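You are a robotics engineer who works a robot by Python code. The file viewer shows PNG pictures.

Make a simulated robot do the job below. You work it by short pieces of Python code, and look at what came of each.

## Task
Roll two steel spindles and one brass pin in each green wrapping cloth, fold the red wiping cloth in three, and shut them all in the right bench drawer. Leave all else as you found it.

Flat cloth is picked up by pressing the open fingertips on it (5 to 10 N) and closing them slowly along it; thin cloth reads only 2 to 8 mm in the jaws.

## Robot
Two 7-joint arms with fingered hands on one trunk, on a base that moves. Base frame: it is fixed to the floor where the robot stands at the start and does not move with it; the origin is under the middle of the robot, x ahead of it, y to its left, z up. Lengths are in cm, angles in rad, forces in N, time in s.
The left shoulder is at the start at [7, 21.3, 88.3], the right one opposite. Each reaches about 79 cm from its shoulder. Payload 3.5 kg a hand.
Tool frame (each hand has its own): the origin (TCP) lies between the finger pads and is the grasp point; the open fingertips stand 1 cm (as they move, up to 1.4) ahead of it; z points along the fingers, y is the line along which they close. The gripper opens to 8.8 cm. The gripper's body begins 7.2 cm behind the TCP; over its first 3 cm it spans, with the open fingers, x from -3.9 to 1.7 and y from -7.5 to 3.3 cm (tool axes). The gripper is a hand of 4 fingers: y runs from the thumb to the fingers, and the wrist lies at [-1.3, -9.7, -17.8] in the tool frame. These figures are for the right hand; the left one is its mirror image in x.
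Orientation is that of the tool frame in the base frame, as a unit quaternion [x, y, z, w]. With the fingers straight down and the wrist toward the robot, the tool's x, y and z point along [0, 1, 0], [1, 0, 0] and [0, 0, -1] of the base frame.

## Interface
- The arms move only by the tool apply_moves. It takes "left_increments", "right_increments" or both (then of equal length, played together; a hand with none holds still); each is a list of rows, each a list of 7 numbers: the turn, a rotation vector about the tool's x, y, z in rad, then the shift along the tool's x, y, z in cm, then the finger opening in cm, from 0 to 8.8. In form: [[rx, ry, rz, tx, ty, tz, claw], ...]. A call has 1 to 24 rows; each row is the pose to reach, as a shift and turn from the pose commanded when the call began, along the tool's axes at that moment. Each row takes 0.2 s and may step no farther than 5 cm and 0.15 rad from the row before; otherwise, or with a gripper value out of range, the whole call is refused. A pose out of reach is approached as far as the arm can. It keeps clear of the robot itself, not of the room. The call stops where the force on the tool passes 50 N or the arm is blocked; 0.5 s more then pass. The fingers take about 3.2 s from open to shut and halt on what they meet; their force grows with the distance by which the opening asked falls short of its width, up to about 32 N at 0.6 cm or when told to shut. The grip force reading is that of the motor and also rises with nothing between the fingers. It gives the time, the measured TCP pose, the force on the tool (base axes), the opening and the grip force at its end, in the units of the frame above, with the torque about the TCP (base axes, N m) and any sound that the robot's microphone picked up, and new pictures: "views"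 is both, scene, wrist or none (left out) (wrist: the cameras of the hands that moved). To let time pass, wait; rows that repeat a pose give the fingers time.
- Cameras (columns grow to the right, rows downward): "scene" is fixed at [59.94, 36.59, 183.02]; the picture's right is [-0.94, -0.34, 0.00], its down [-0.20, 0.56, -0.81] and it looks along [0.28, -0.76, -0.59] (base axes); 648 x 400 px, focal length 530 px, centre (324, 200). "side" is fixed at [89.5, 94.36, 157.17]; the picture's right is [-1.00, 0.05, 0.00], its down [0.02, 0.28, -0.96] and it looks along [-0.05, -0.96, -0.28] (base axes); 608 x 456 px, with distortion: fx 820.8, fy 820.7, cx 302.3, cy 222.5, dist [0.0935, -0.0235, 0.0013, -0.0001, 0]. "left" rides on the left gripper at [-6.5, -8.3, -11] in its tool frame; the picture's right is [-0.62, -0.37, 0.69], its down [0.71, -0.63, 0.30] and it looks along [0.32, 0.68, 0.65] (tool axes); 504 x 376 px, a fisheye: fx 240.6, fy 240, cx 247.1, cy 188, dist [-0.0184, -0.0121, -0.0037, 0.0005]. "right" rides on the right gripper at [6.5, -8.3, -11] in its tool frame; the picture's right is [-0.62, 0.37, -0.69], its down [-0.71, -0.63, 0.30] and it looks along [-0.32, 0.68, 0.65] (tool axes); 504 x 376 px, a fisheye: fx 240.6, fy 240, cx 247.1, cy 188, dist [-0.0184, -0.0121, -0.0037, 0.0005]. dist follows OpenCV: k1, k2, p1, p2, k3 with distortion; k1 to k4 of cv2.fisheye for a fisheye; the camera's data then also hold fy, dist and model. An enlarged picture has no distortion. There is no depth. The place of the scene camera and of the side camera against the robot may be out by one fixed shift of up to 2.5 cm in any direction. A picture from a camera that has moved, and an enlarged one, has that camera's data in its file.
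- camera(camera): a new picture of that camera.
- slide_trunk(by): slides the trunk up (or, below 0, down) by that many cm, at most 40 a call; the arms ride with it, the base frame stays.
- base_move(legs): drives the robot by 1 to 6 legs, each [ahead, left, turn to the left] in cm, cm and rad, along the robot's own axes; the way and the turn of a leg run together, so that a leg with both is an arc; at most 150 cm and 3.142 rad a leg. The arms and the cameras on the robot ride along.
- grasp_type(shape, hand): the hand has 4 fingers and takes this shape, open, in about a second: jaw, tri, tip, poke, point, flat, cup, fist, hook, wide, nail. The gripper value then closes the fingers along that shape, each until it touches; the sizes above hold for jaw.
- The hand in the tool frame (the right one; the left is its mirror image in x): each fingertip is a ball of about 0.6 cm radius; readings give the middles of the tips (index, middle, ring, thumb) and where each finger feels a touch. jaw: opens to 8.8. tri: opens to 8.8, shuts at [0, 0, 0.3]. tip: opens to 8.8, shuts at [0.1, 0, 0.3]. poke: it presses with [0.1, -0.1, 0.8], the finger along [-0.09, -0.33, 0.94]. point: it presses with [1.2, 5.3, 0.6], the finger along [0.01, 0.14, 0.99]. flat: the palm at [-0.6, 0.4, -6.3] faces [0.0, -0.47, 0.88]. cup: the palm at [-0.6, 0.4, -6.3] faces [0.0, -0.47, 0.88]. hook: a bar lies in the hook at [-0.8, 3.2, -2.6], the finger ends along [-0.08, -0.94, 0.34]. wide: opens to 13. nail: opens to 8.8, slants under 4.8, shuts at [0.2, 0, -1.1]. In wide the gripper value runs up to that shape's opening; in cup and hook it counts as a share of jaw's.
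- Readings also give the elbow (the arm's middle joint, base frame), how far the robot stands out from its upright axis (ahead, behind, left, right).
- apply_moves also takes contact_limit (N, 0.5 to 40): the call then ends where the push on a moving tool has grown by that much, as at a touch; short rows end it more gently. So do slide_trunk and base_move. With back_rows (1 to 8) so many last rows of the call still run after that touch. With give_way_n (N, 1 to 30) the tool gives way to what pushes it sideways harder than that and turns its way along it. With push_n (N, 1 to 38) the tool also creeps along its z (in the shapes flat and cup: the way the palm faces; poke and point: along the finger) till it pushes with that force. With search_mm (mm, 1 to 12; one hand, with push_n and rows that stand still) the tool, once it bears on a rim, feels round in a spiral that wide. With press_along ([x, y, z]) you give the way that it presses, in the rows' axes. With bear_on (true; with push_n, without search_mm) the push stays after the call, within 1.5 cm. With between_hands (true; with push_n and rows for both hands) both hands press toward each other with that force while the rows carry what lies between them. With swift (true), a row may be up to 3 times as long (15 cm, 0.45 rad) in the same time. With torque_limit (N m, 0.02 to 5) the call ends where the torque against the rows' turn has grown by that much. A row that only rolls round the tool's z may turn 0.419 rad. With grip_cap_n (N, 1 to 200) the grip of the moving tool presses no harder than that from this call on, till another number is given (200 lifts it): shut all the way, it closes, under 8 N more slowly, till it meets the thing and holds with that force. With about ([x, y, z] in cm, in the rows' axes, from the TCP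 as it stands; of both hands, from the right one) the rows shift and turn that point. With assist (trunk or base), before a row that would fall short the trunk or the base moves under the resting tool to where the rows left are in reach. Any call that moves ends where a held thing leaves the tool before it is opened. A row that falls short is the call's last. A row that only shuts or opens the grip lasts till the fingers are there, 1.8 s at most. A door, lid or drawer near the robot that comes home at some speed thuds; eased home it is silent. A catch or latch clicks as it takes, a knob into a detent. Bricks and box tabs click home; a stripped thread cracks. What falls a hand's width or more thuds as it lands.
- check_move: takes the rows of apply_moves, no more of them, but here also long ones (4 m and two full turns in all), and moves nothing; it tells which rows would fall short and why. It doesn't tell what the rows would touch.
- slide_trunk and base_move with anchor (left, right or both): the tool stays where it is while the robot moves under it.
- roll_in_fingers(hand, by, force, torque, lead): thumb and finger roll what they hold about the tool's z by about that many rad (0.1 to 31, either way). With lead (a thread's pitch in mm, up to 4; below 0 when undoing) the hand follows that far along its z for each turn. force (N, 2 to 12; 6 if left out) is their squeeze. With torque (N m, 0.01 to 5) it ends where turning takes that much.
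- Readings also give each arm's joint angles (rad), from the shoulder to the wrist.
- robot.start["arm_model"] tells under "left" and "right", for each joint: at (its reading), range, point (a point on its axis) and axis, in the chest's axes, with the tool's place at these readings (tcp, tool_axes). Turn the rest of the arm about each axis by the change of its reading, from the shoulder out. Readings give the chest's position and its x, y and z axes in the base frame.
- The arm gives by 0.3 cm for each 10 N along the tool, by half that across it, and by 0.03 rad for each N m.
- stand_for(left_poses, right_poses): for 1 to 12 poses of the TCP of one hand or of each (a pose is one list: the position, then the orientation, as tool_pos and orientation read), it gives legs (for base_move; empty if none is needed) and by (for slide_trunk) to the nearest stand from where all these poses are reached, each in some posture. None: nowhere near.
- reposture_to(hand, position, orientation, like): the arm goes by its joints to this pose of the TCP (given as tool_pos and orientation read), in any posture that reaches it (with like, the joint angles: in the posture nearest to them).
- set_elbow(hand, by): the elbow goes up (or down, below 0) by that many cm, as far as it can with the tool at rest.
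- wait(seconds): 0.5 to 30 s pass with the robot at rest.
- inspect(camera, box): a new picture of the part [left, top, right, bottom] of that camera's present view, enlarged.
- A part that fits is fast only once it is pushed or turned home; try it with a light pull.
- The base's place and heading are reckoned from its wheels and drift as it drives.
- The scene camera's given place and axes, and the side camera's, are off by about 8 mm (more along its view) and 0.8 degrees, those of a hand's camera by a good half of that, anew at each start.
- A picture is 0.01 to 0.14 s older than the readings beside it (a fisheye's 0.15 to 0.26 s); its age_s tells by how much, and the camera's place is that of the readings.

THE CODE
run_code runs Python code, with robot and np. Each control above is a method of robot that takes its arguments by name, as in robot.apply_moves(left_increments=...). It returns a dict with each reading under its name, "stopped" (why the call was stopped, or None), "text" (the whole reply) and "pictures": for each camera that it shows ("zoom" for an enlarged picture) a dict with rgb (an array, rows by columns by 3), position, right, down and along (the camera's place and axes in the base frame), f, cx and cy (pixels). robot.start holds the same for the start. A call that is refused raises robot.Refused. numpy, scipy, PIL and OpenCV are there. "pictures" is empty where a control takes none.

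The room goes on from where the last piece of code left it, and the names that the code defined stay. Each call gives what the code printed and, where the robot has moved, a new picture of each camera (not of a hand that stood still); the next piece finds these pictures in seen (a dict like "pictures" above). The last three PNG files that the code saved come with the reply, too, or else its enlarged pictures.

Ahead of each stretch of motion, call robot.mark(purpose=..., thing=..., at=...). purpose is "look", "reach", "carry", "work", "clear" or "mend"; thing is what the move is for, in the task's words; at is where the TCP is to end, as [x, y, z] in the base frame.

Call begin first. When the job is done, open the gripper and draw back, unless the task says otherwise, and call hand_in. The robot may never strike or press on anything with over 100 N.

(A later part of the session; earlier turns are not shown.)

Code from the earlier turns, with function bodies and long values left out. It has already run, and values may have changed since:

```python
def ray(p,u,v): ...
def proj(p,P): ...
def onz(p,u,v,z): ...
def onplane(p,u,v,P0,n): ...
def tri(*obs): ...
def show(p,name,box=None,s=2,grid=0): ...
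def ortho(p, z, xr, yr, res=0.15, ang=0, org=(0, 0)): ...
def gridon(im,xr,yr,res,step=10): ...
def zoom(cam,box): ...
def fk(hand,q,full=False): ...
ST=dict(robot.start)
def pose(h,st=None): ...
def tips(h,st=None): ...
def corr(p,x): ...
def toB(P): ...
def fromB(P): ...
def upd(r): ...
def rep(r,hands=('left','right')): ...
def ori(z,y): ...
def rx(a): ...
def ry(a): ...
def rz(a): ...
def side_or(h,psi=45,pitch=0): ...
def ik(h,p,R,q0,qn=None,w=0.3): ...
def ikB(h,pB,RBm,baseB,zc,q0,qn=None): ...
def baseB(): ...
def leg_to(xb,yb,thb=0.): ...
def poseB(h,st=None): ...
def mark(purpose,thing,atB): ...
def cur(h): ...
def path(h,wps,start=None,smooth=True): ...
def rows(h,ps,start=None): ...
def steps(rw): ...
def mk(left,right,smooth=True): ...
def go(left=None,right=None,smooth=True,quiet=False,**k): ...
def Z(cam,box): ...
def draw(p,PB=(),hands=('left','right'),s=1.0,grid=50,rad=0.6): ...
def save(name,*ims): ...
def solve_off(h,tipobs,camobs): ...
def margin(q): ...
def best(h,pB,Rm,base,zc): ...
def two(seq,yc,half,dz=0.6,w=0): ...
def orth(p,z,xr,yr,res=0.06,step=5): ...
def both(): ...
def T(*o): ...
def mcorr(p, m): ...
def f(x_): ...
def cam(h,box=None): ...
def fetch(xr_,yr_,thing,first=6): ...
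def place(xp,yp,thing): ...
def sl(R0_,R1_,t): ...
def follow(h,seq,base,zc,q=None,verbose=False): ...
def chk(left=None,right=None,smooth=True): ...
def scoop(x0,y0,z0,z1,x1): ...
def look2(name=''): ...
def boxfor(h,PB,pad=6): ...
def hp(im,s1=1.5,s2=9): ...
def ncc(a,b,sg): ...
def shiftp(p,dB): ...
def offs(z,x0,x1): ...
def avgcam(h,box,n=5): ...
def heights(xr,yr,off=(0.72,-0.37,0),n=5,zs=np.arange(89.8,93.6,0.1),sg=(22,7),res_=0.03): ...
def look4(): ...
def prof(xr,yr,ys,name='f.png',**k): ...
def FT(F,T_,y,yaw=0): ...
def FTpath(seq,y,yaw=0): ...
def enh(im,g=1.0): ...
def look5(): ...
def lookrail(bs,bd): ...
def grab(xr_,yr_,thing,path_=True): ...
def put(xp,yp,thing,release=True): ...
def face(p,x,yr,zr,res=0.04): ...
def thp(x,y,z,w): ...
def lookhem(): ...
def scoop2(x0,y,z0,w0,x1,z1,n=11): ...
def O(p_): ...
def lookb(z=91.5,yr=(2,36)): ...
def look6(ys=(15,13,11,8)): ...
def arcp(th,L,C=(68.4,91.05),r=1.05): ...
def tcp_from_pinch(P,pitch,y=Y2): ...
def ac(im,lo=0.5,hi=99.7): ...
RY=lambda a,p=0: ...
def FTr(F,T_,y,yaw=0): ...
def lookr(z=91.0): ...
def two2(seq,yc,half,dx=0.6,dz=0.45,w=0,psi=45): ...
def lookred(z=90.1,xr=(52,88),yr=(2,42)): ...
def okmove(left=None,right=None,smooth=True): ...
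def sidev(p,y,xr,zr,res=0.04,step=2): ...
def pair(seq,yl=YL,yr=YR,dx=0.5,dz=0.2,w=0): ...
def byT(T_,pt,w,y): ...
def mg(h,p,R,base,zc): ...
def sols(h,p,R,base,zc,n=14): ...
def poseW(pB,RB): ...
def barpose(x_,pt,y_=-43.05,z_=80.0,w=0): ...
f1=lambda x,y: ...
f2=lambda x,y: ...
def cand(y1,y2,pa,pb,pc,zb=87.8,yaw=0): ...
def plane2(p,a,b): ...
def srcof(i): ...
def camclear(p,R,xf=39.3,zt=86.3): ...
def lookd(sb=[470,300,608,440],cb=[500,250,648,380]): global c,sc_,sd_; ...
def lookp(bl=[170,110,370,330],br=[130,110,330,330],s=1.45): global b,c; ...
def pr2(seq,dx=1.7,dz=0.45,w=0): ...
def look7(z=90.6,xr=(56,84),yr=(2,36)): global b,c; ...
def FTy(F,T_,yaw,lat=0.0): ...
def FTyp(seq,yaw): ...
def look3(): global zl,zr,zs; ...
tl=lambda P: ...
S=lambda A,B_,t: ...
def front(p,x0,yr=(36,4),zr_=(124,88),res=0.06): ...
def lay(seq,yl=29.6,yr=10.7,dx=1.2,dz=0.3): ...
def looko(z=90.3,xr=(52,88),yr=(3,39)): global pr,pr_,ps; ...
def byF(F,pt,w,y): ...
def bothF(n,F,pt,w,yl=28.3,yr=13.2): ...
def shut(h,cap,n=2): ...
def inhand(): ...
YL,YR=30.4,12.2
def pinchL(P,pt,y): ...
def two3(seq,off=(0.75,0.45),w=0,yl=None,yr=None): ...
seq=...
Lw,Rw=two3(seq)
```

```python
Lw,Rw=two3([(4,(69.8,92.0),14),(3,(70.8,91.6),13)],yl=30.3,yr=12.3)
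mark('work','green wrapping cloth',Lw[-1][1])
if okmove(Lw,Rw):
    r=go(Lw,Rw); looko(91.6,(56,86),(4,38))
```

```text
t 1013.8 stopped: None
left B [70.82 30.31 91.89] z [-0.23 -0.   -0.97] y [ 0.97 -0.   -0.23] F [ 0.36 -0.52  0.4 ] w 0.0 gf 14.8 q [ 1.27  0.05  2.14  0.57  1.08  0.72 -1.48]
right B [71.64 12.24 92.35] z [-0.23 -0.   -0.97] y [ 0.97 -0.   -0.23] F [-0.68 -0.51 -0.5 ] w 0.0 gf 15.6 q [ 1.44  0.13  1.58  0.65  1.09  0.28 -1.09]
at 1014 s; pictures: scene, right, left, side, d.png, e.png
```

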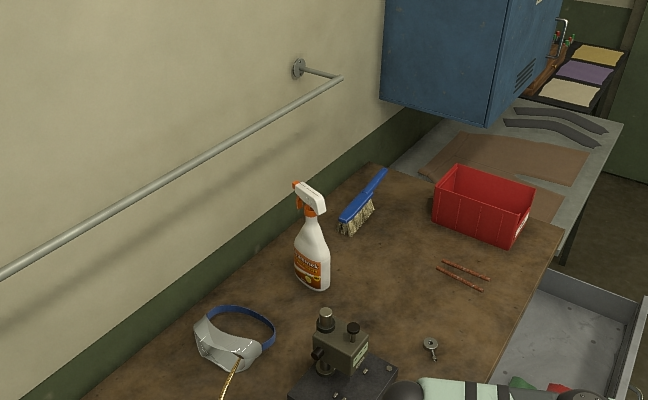

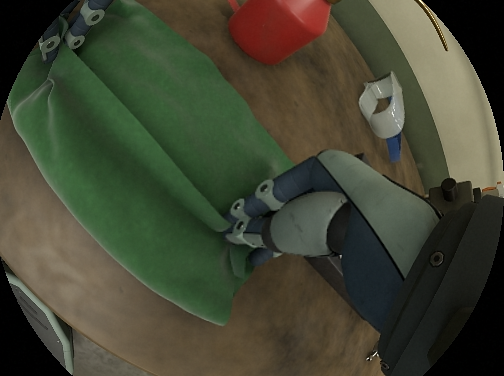

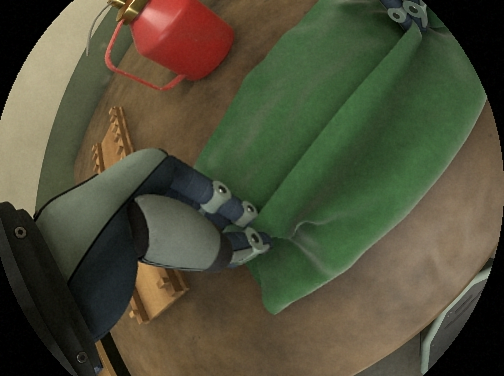

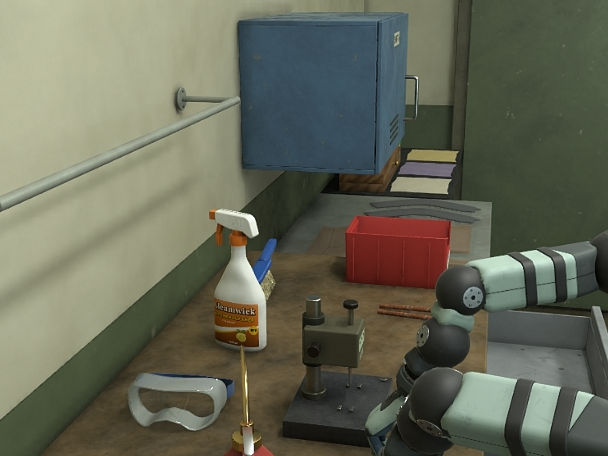

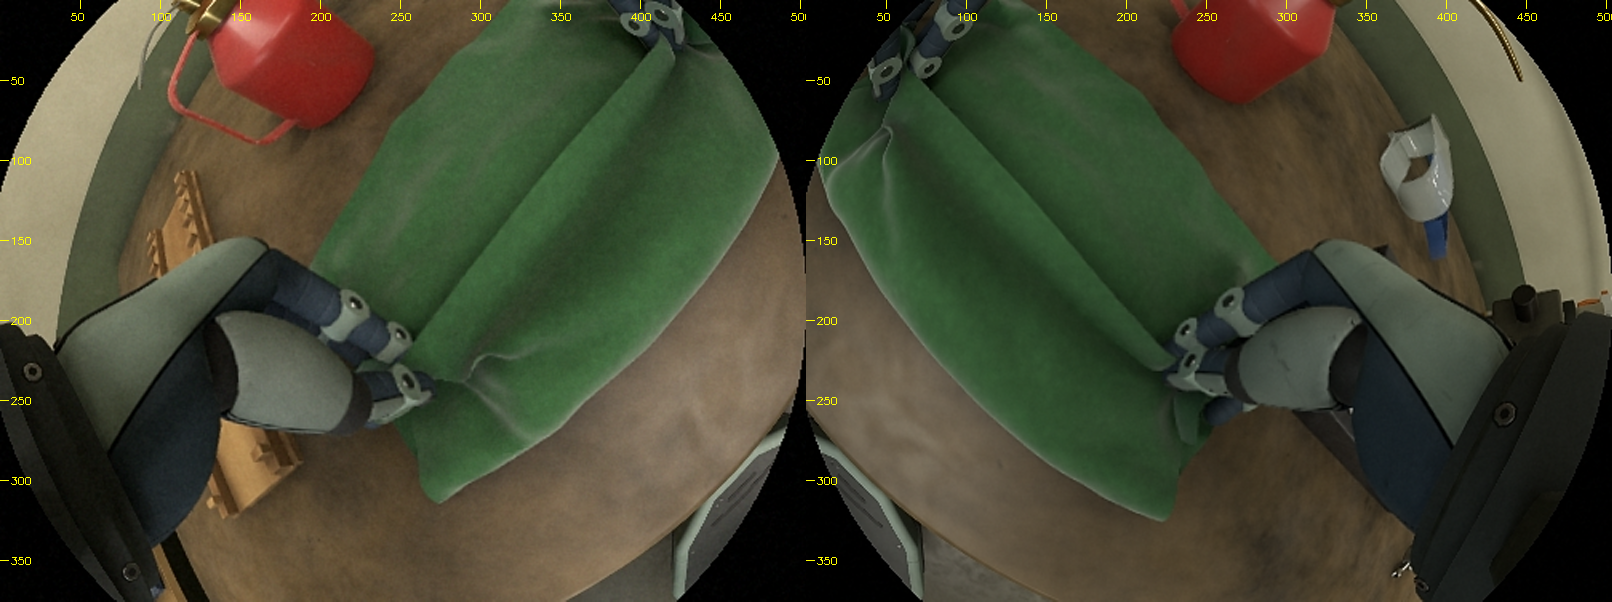

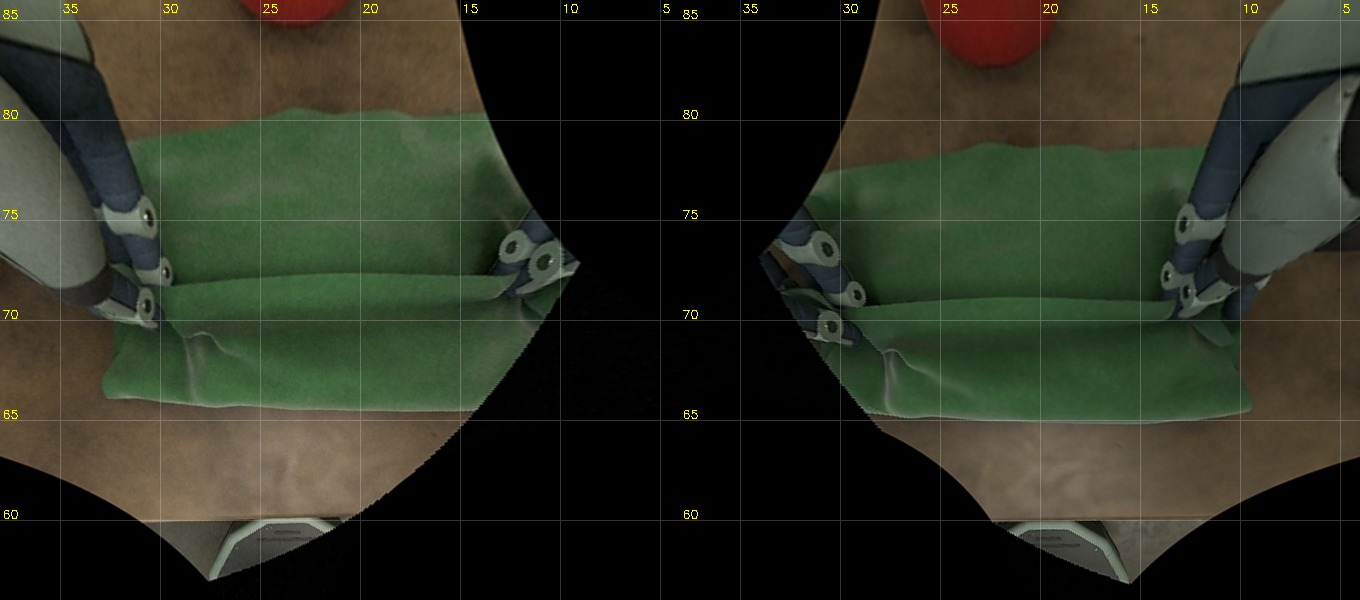

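```python
TL=toB(tips('left')[3]); TR=toB(tips('right')[3]); print(TL,TR)
rel=[((0.05,0),11,0.6),((0.1,0),8,1.2),((0.1,-0.05),5,1.8),((0.2,-0.1),2,2.4),((0.5,-0.15),0,2.8),((1.1,-0.2),-2,3.0),((1.8,-0.2),-4,3.0),((2.3,0.3),-5,3.0)]
wl=[(1,)+byT((TL[0]+d[0],TL[2]+d[1]),pt,w,30.3) for d,pt,w in rel]; wr=[(1,)+byT((TR[0]+d[0],TR[2]+d[1]),pt,w,12.3) for d,pt,w in rel]
wl+=[(2,wl[-1][1]+[0,0,2.5],O(-5),3.4),(4,(70.5,30.5,97.5),O(0),3.6)]
wr+=[(2,wr[-1][1]+[0,0,2.5],O(-5),3.4),(4,(72.2,12.0,98),O(0),3.6)]
mark('clear','green wrapping cloth',wl[-1][1])
if okmove(wl,wr,False):
    r=go(wl,wr,smooth=False)
    mark('reach','green wrapping cloth',(78,30.5,91.2))
    r=upd(robot.base_move(legs=[leg_to(14.2,21.3)])); rep(r); print(baseB())
    looko(90.3,(60,90),(4,38))
```

```text
[70.19 30.32 91.75] [71.75 12.22 92.1 ]
t 1017.7 stopped: None
left B [70.44 30.51 97.47] z [ 0.01  0.   -1.  ] y [ 1.   -0.    0.01] F [ 0.73  0.   -0.2 ] w 3.54 gf 0.0 q [ 1.2   0.27  2.14  1.16  1.15  0.9  -1.21]
right B [72.18 11.99 97.94] z [-0.  0. -1.] y [ 1.  0. -0.] F [-0.75 -0.64 -0.3 ] w 3.6 gf 0.1 q [ 1.49  0.36  1.61  1.15  1.05  0.52 -0.91]
t 1019.5 stopped: None
left B [78.37 28.39 97.52] z [ 0.01  0.   -1.  ] y [ 1.   -0.03  0.01] F [ 0.54 -0.05  0.1 ] w 3.54 gf 0.1 q [ 1.2   0.27  2.15  1.17  1.15  0.9  -1.21]
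right B [79.63  9.87 97.94] z [-0.  0. -1.] y [ 1.   -0.02 -0.  ] F [-0.37 -0.52  0.5 ] w 3.6 gf 0.0 q [ 1.49  0.35  1.61  1.15  1.05  0.52 -0.91]
[14.26 21.09 -0.01]
at 1020 s; pictures: scene, right, left, side, d.png, e.png
```

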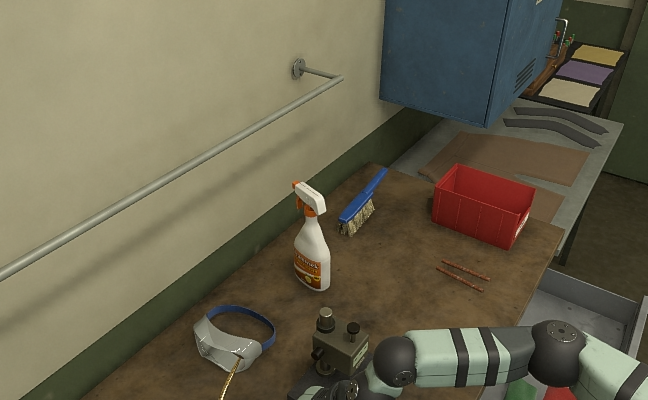

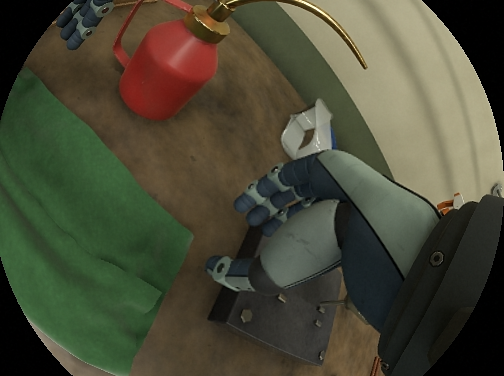

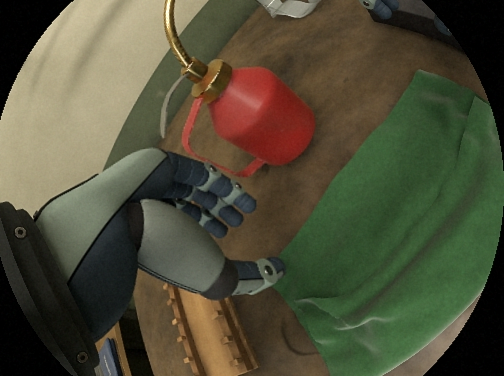

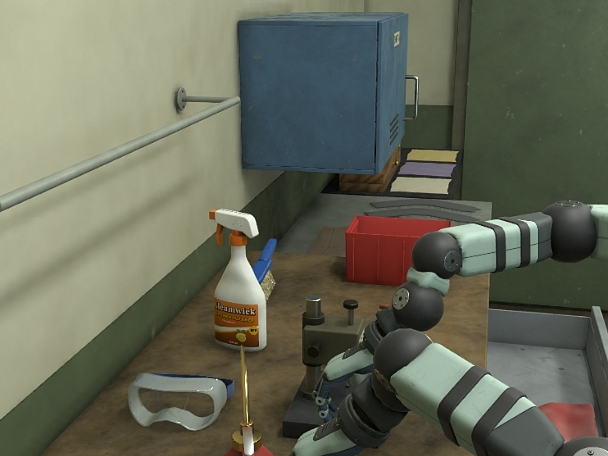

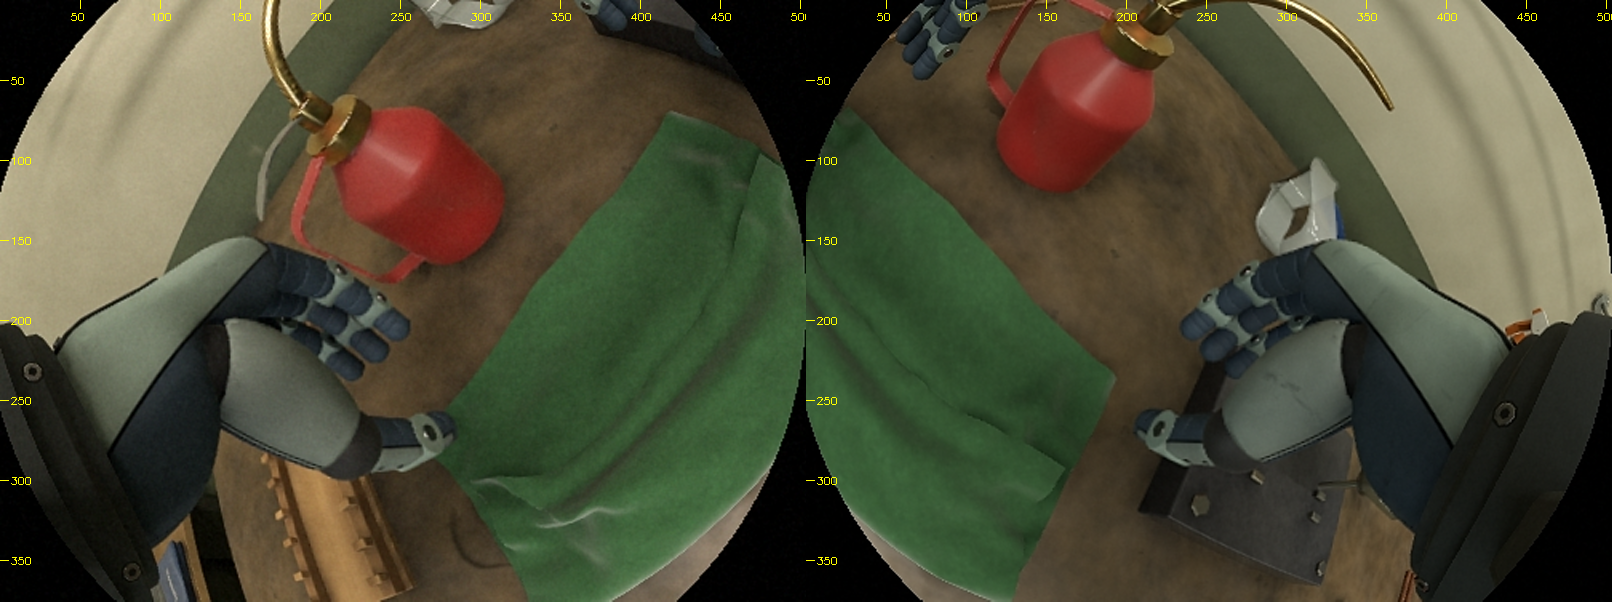

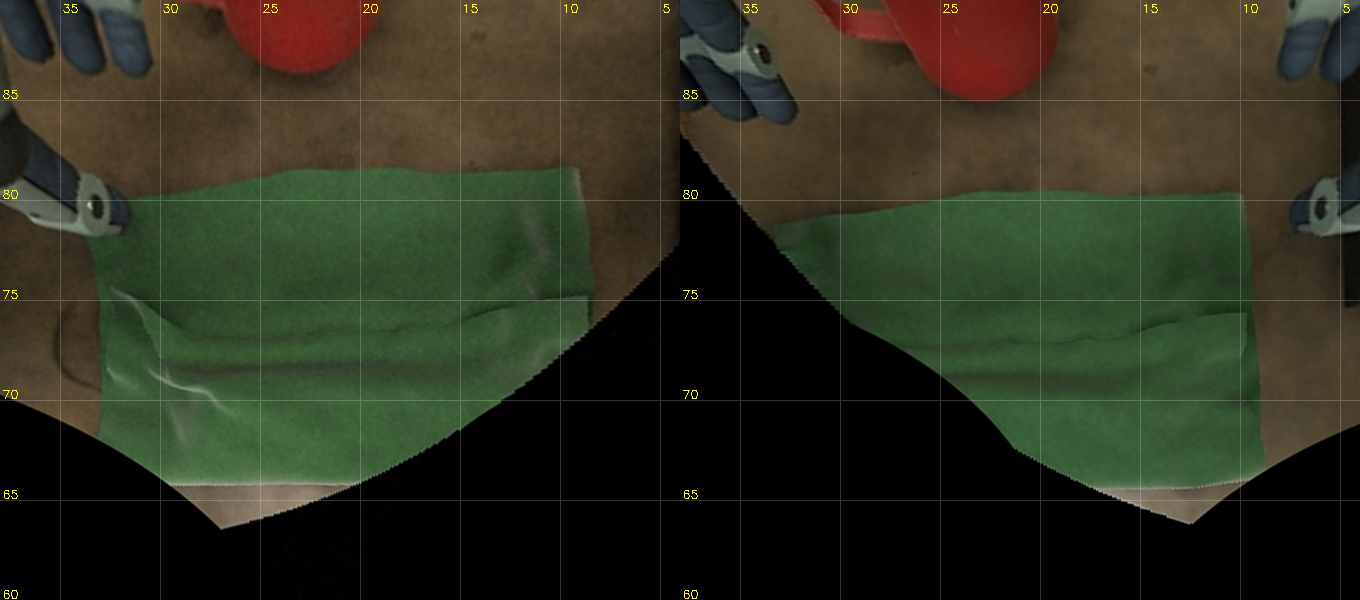

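```python
YL,YR=30.2,12.0
Lw=[(6,)+FT((81.7,91.5),(77.1,91.92),YL)]; Rw=[(6,)+FT((82.5,92.0),(77.9,92.42),YR)]
mark('reach','green wrapping cloth',Lw[0][1]-[0,0,0.9])
if okmove(Lw+[(3,)+FT((81.7,90.2),(77.1,90.62),YL)],Rw+[(3,)+FT((82.5,90.4),(77.9,90.82),YR)]):
    r=go(Lw,Rw,quiet=True); print(r['stopped'])
    r=go([(5,)+FT((81.7,90.1),(77.1,90.52),YL)],None,smooth=False,contact_limit=2.5)
    r=go(None,[(5,)+FT((82.5,90.3),(77.9,90.72),YR)],smooth=False,contact_limit=2.5)
    print([np.round(toB(t),2) for t in tips('left')],[np.round(toB(t),2) for t in tips('right')])
    b=cam('left',[160,120,360,330]); c=cam('right',[140,120,340,330]); save('d.png',ac(draw(b,s=1.45,hands=())),ac(draw(c,s=1.45,hands=())))
```

```text
None
t 1023.2 stopped: stopped in row 5 (left hand): the force on the tool changed by as much as was asked; the commanded pose now lies on the row's line, as far along as the tool got
left B [79.5  30.22 91.36] z [-0.1 -0.  -1. ] y [ 1.    0.01 -0.1 ] F [0.55 0.26 0.6 ] w 3.43 gf 0.1 q [ 1.19  0.22  2.05  0.9   0.99  0.76 -1.35]
left_touch [[-0.81, 2.4, 0.99], None, None, None]
['left_touch: [[-0.81, 2.4, 0.99], -, -, -]']
t 1024.9 stopped: stopped in row 5 (right hand): the force on the tool changed by as much as was asked; the commanded pose now lies on the row's line, as far along as the tool got
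right B [80.22 11.96 91.19] z [-0.09 -0.   -1.  ] y [ 1.    0.   -0.09] F [-0.53 -0.68  0.7 ] w 3.4 gf 0.1 q [ 1.41  0.18  1.52  0.84  0.93  0.39 -1.03]
right_touch [[0.74, 2.35, 0.98], None, None, None]
['right_touch: [[0.74, 2.35, 0.98], -, -, -]']
[array([81.64, 29.7 , 90.93]), array([81.72, 31.2 , 90.79]), array([81.74, 32.48, 91.19]), array([77.06, 30.13, 91.4 ])] [array([82.4 , 12.45, 90.65]), array([82.44, 11.09, 90.67]), array([82.46,  9.62, 90.96]), array([77.94, 11.96, 91.16])]
at 1025 s; pictures: scene, right, left, side, d.png
```

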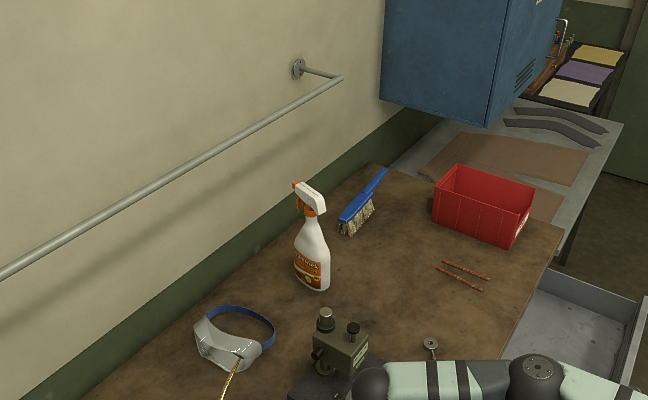

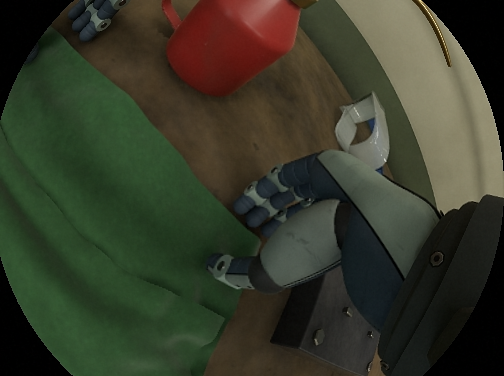

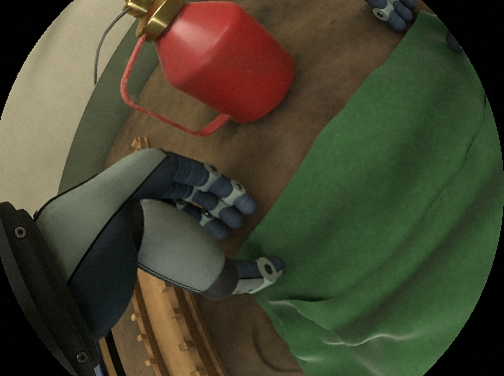

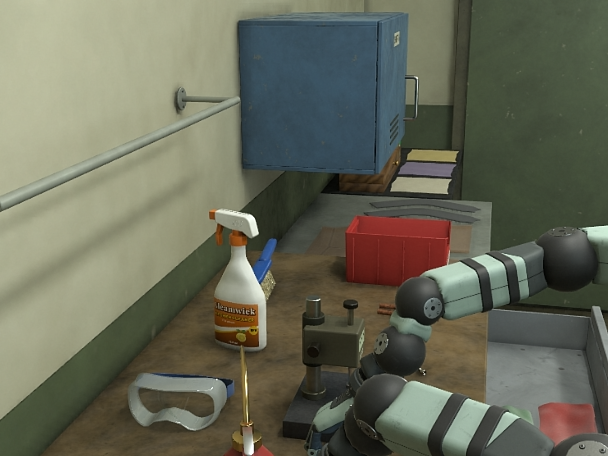

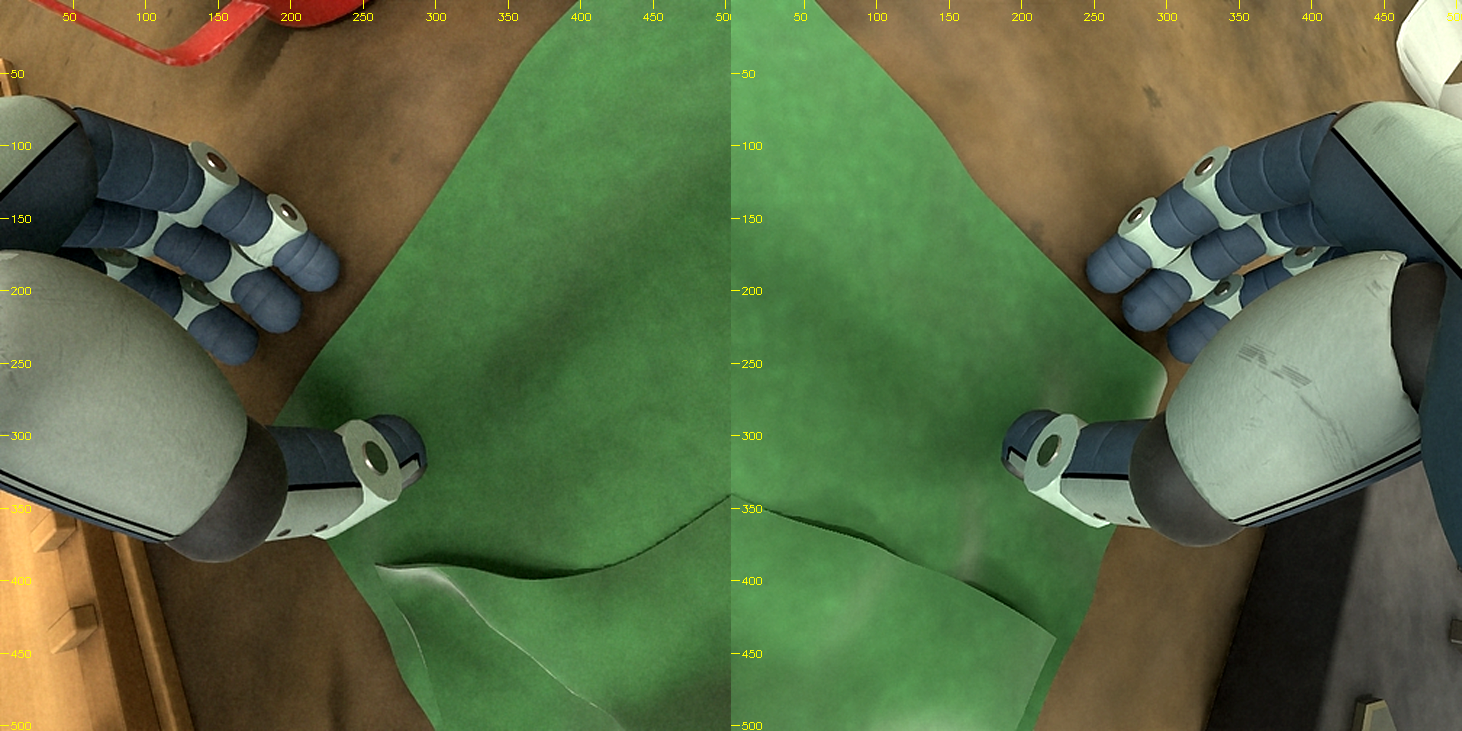

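```python
wl=FTpath([(0,(81.7,90.86),(77.06,91.3)),(8,(78.75,90.9),(77.5,91.14))],YL)+[(2,None,None,0)]
wr=FTpath([(0,(82.45,90.66),(77.93,91.1)),(8,(79.6,90.7),(78.35,90.94))],YR)+[(2,None,None,0)]
mark('work','green wrapping cloth',wl[-2][1])
if okmove(wl,wr,False):
    r=go(wl,wr,smooth=False,grip_cap_n=15)
    if min(ST['left_grip_force'],ST['right_grip_force'])<10: r=upd(robot.wait(seconds=0.6)); rep(r)
    print([np.round(toB(t),2) for t in tips('left')],[np.round(toB(t),2) for t in tips('right')])
    b=cam('left',[190,150,350,310]); c=cam('right',[150,150,310,310]); save('d.png',ac(draw(b,s=1.45,hands=())),ac(draw(c,s=1.45,hands=())))
    b=cam('left',[350,0,470,100]); c=cam('right',[20,0,140,100]); save('e.png',ac(draw(b,s=1.3,hands=())),ac(draw(c,s=1.3,hands=())))
```

```text
t 1028.0 stopped: None
left B [78.18 30.2  91.29] z [-0.18 -0.   -0.98] y [ 0.98  0.01 -0.18] F [0.77 0.22 0.  ] w 0.27 gf 15.6 q [ 1.22  0.18  2.08  0.81  1.1   0.74 -1.33]
right B [79.01 12.03 91.11] z [-0.19  0.01 -0.98] y [ 0.98 -0.   -0.19] F [-0.86 -0.25 -0.1 ] w 0.41 gf 15.1 q [ 1.42  0.13  1.53  0.73  1.02  0.3  -1.04]
[array([78.75, 29.72, 90.77]), array([78.82, 31.07, 90.94]), array([78.44, 32.55, 91.34]), array([78.09, 30.27, 91.32])] [array([79.72, 12.51, 90.71]), array([79.76, 11.08, 90.86]), array([79.4 ,  9.72, 91.07]), array([79.28, 11.91, 91.19])]
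at 1028 s; pictures: scene, right, left, side, d.png, e.png
```

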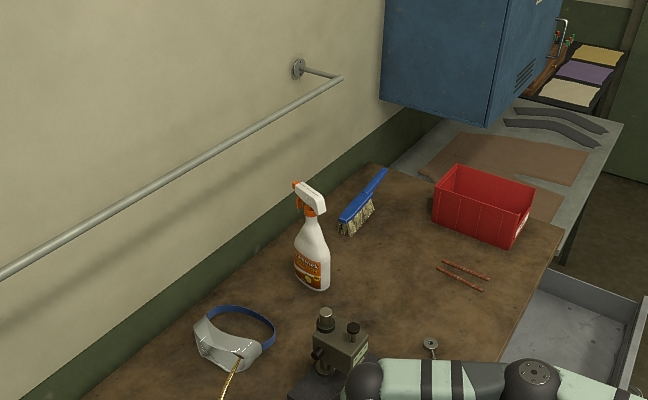

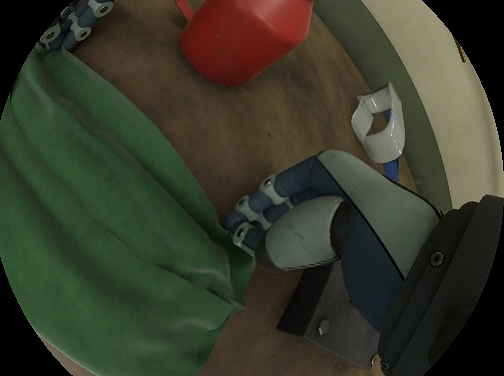

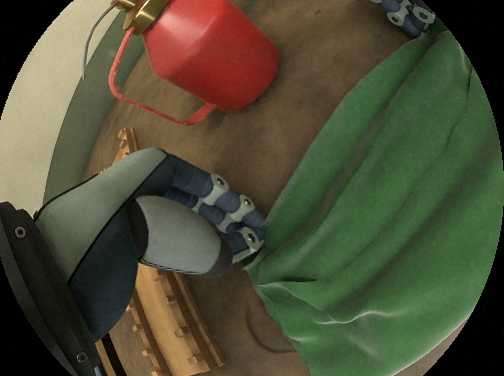

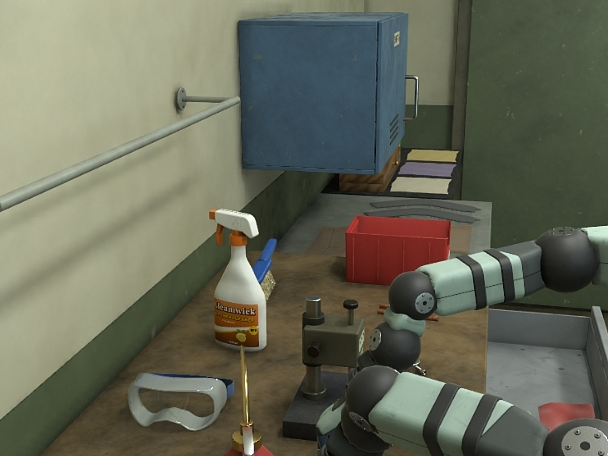

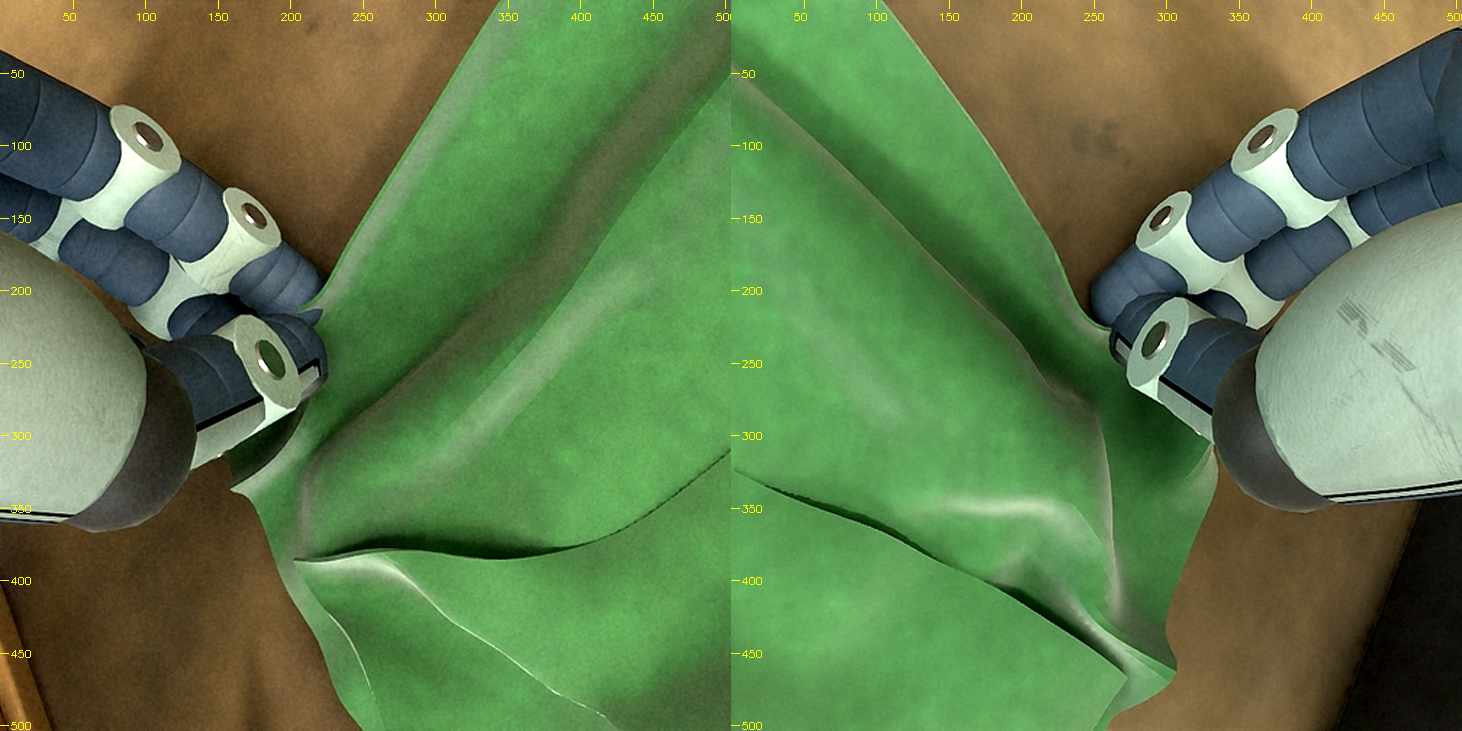

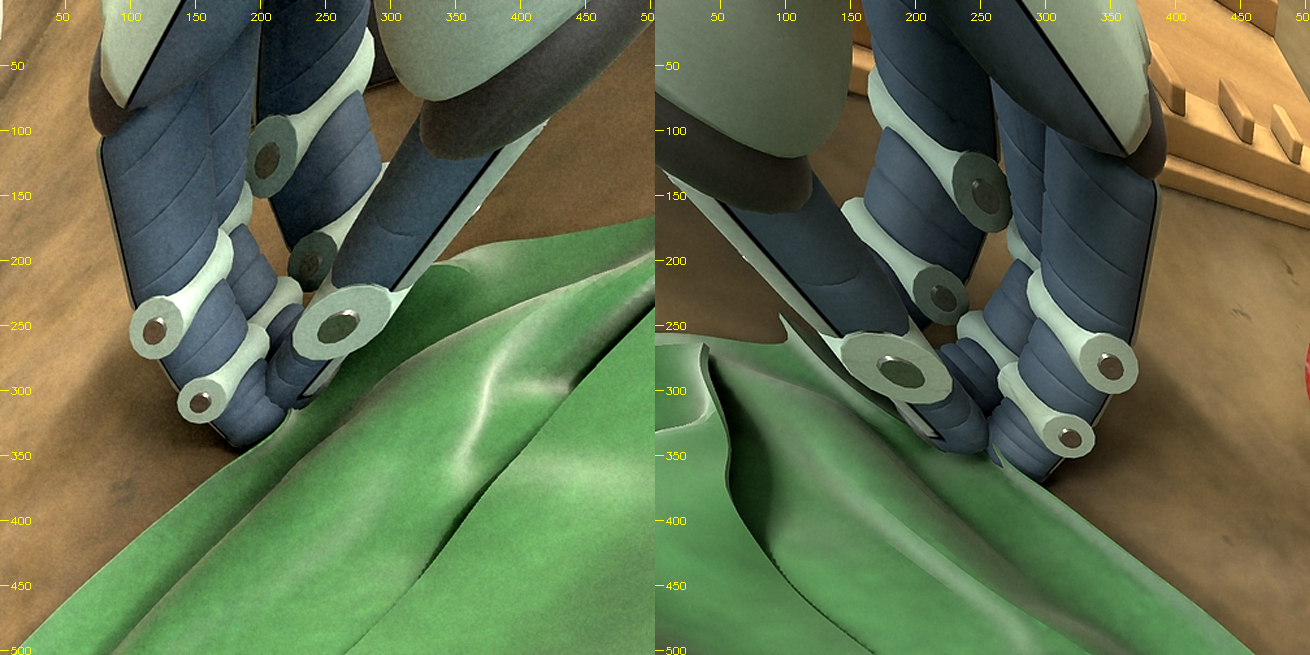

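```python
ps=cam('left',[200,100,504,376]); pr=cam('right',[0,100,304,376])
save('d.png',ac(orth(ps,91.0,(68,84),(16,36),0.03,1)),ac(orth(pr,91.0,(68,84),(6,26),0.03,1)))
a=cam('left',[330,0,504,170]); b=cam('right',[0,0,174,170])
save('e.png',ac(orth(b,91.0,(68,84),(16,36),0.03,1)),ac(orth(a,91.0,(68,84),(6,26),0.03,1)))
print(toB(ps['position']),toB(pr['position']))
```

```text
[ 72.3   23.9  103.26] [ 72.91  18.44 103.45]
at 1028 s; pictures: d.png, e.png
```

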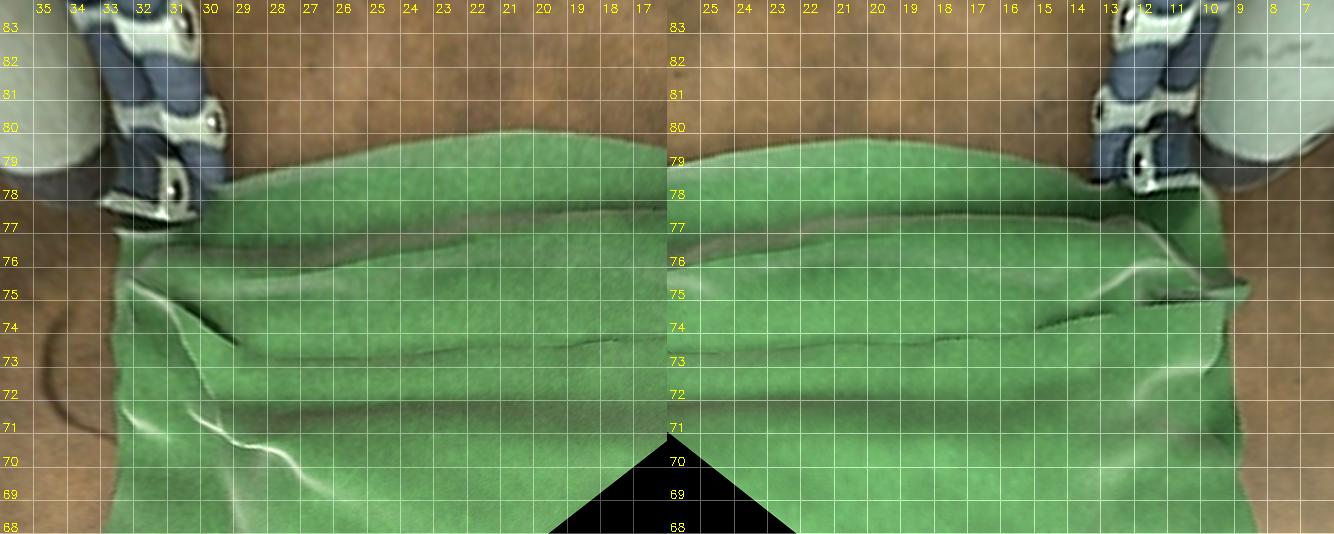

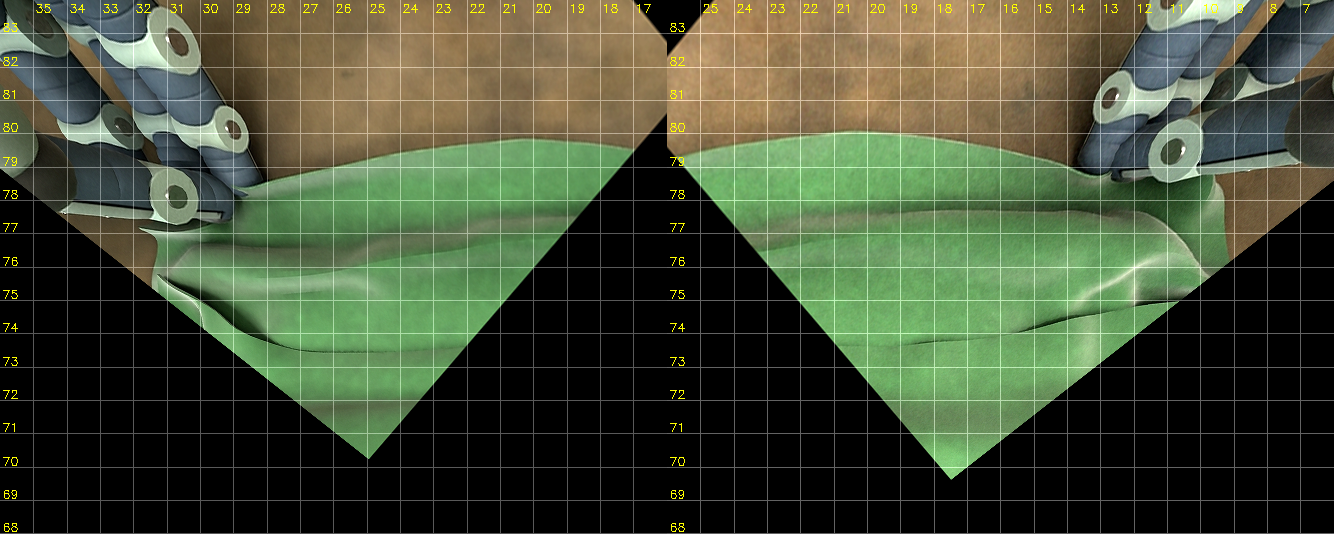

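```python
def seqs(seqL,dz=-0.2,dx=0.85):
    seqR=[(n,(F[0]+dx,F[1]+dz),(T_[0]+dx,T_[1]+dz)) for n,F,T_ in seqL]
    return FTpath(seqL,YL),FTpath(seqR,YR)
sq=[(0,(78.8,90.95),(77.55,91.2)),(2,(79.8,92.2),(77.6,92.7)),(2,(80.7,92.6),(77.3,93.4)),(3,(81.3,92.5),(75.9,93.5)),(3,(81.7,91.7),(76.4,92.1)),(2,(81.8,91.25),(76.9,91.35))]
wl,wr=seqs(sq)
chk(wl,wr,False)
mark('mend','green wrapping cloth',wl[-1][1])
if okmove(wl,wr,False):
    r=go(wl,wr,smooth=False,quiet=True); print(r['stopped'])
    r=go([(5,)+FT((81.8,90.4),(76.9,90.5),YL)],None,smooth=False,contact_limit=5)
    r=go(None,[(5,)+FT((82.65,90.2),(77.75,90.3),YR)],smooth=False,contact_limit=5)
    print([np.round(toB(t),2) for t in tips('left')],[np.round(toB(t),2) for t in tips('right')])
    b=cam('left',[160,120,360,330]); c=cam('right',[140,120,340,330]); save('d.png',ac(draw(b,s=1.45,hands=())),ac(draw(c,s=1.45,hands=())))
    b=cam('left',[350,0,470,100]); c=cam('right',[20,0,140,100]); save('e.png',ac(draw(b,s=1.3,hands=())),ac(draw(c,s=1.3,hands=())))
```

```text
{'left_increments': (12, (0.78, 0.037)), 'right_increments': (12, (0.77, 0.037))} ['every row is in reach']
None
t 1033.3 stopped: stopped in row 5 (left hand): the force on the tool changed by as much as was asked; the commanded pose now lies on the row's line, as far along as the tool got
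left B [79.47 30.18 91.14] z [-0.01  0.   -1.  ] y [ 1.   -0.   -0.01] F [0.86 0.25 0.4 ] w 3.54 gf 0.0 q [ 1.17  0.29  1.97  1.04  0.91  0.78 -1.31]
left_touch [[-0.77, 2.47, 0.98], None, None, None]
['left_touch: [[-0.77, 2.47, 0.98], -, -, -]']
t 1034.9 stopped: stopped in row 5 (right hand): the force on the tool changed by as much as was asked; the commanded pose now lies on the row's line, as far along as the tool got
right B [80.28 12.07 91.03] z [-0.01  0.   -1.  ] y [ 1.    0.   -0.01] F [-0.48 -0.87 -0.2 ] w 3.67 gf 0.1 q [ 1.4   0.24  1.48  0.97  0.85  0.46 -0.98]
left_touch [[-0.78, 2.64, 1.12], None, None, None]
right_touch [[0.83, 2.62, 0.92], None, None, None]
['left_touch: [[-0.78, 2.64, 1.12], -, -, -]', 'right_touch: [[0.83, 2.62, 0.92], -, -, -]']
[array([81.7 , 29.69, 90.86]), array([81.75, 31.16, 90.86]), array([81.83, 32.59, 91.23]), array([76.86, 30.34, 91.06])] [array([82.66, 12.52, 90.7 ]), array([82.65, 11.18, 90.68]), array([82.62,  9.84, 90.92]), array([77.81, 12.12, 90.9 ])]
at 1035 s; pictures: scene, right, left, side, d.png, e.png
```

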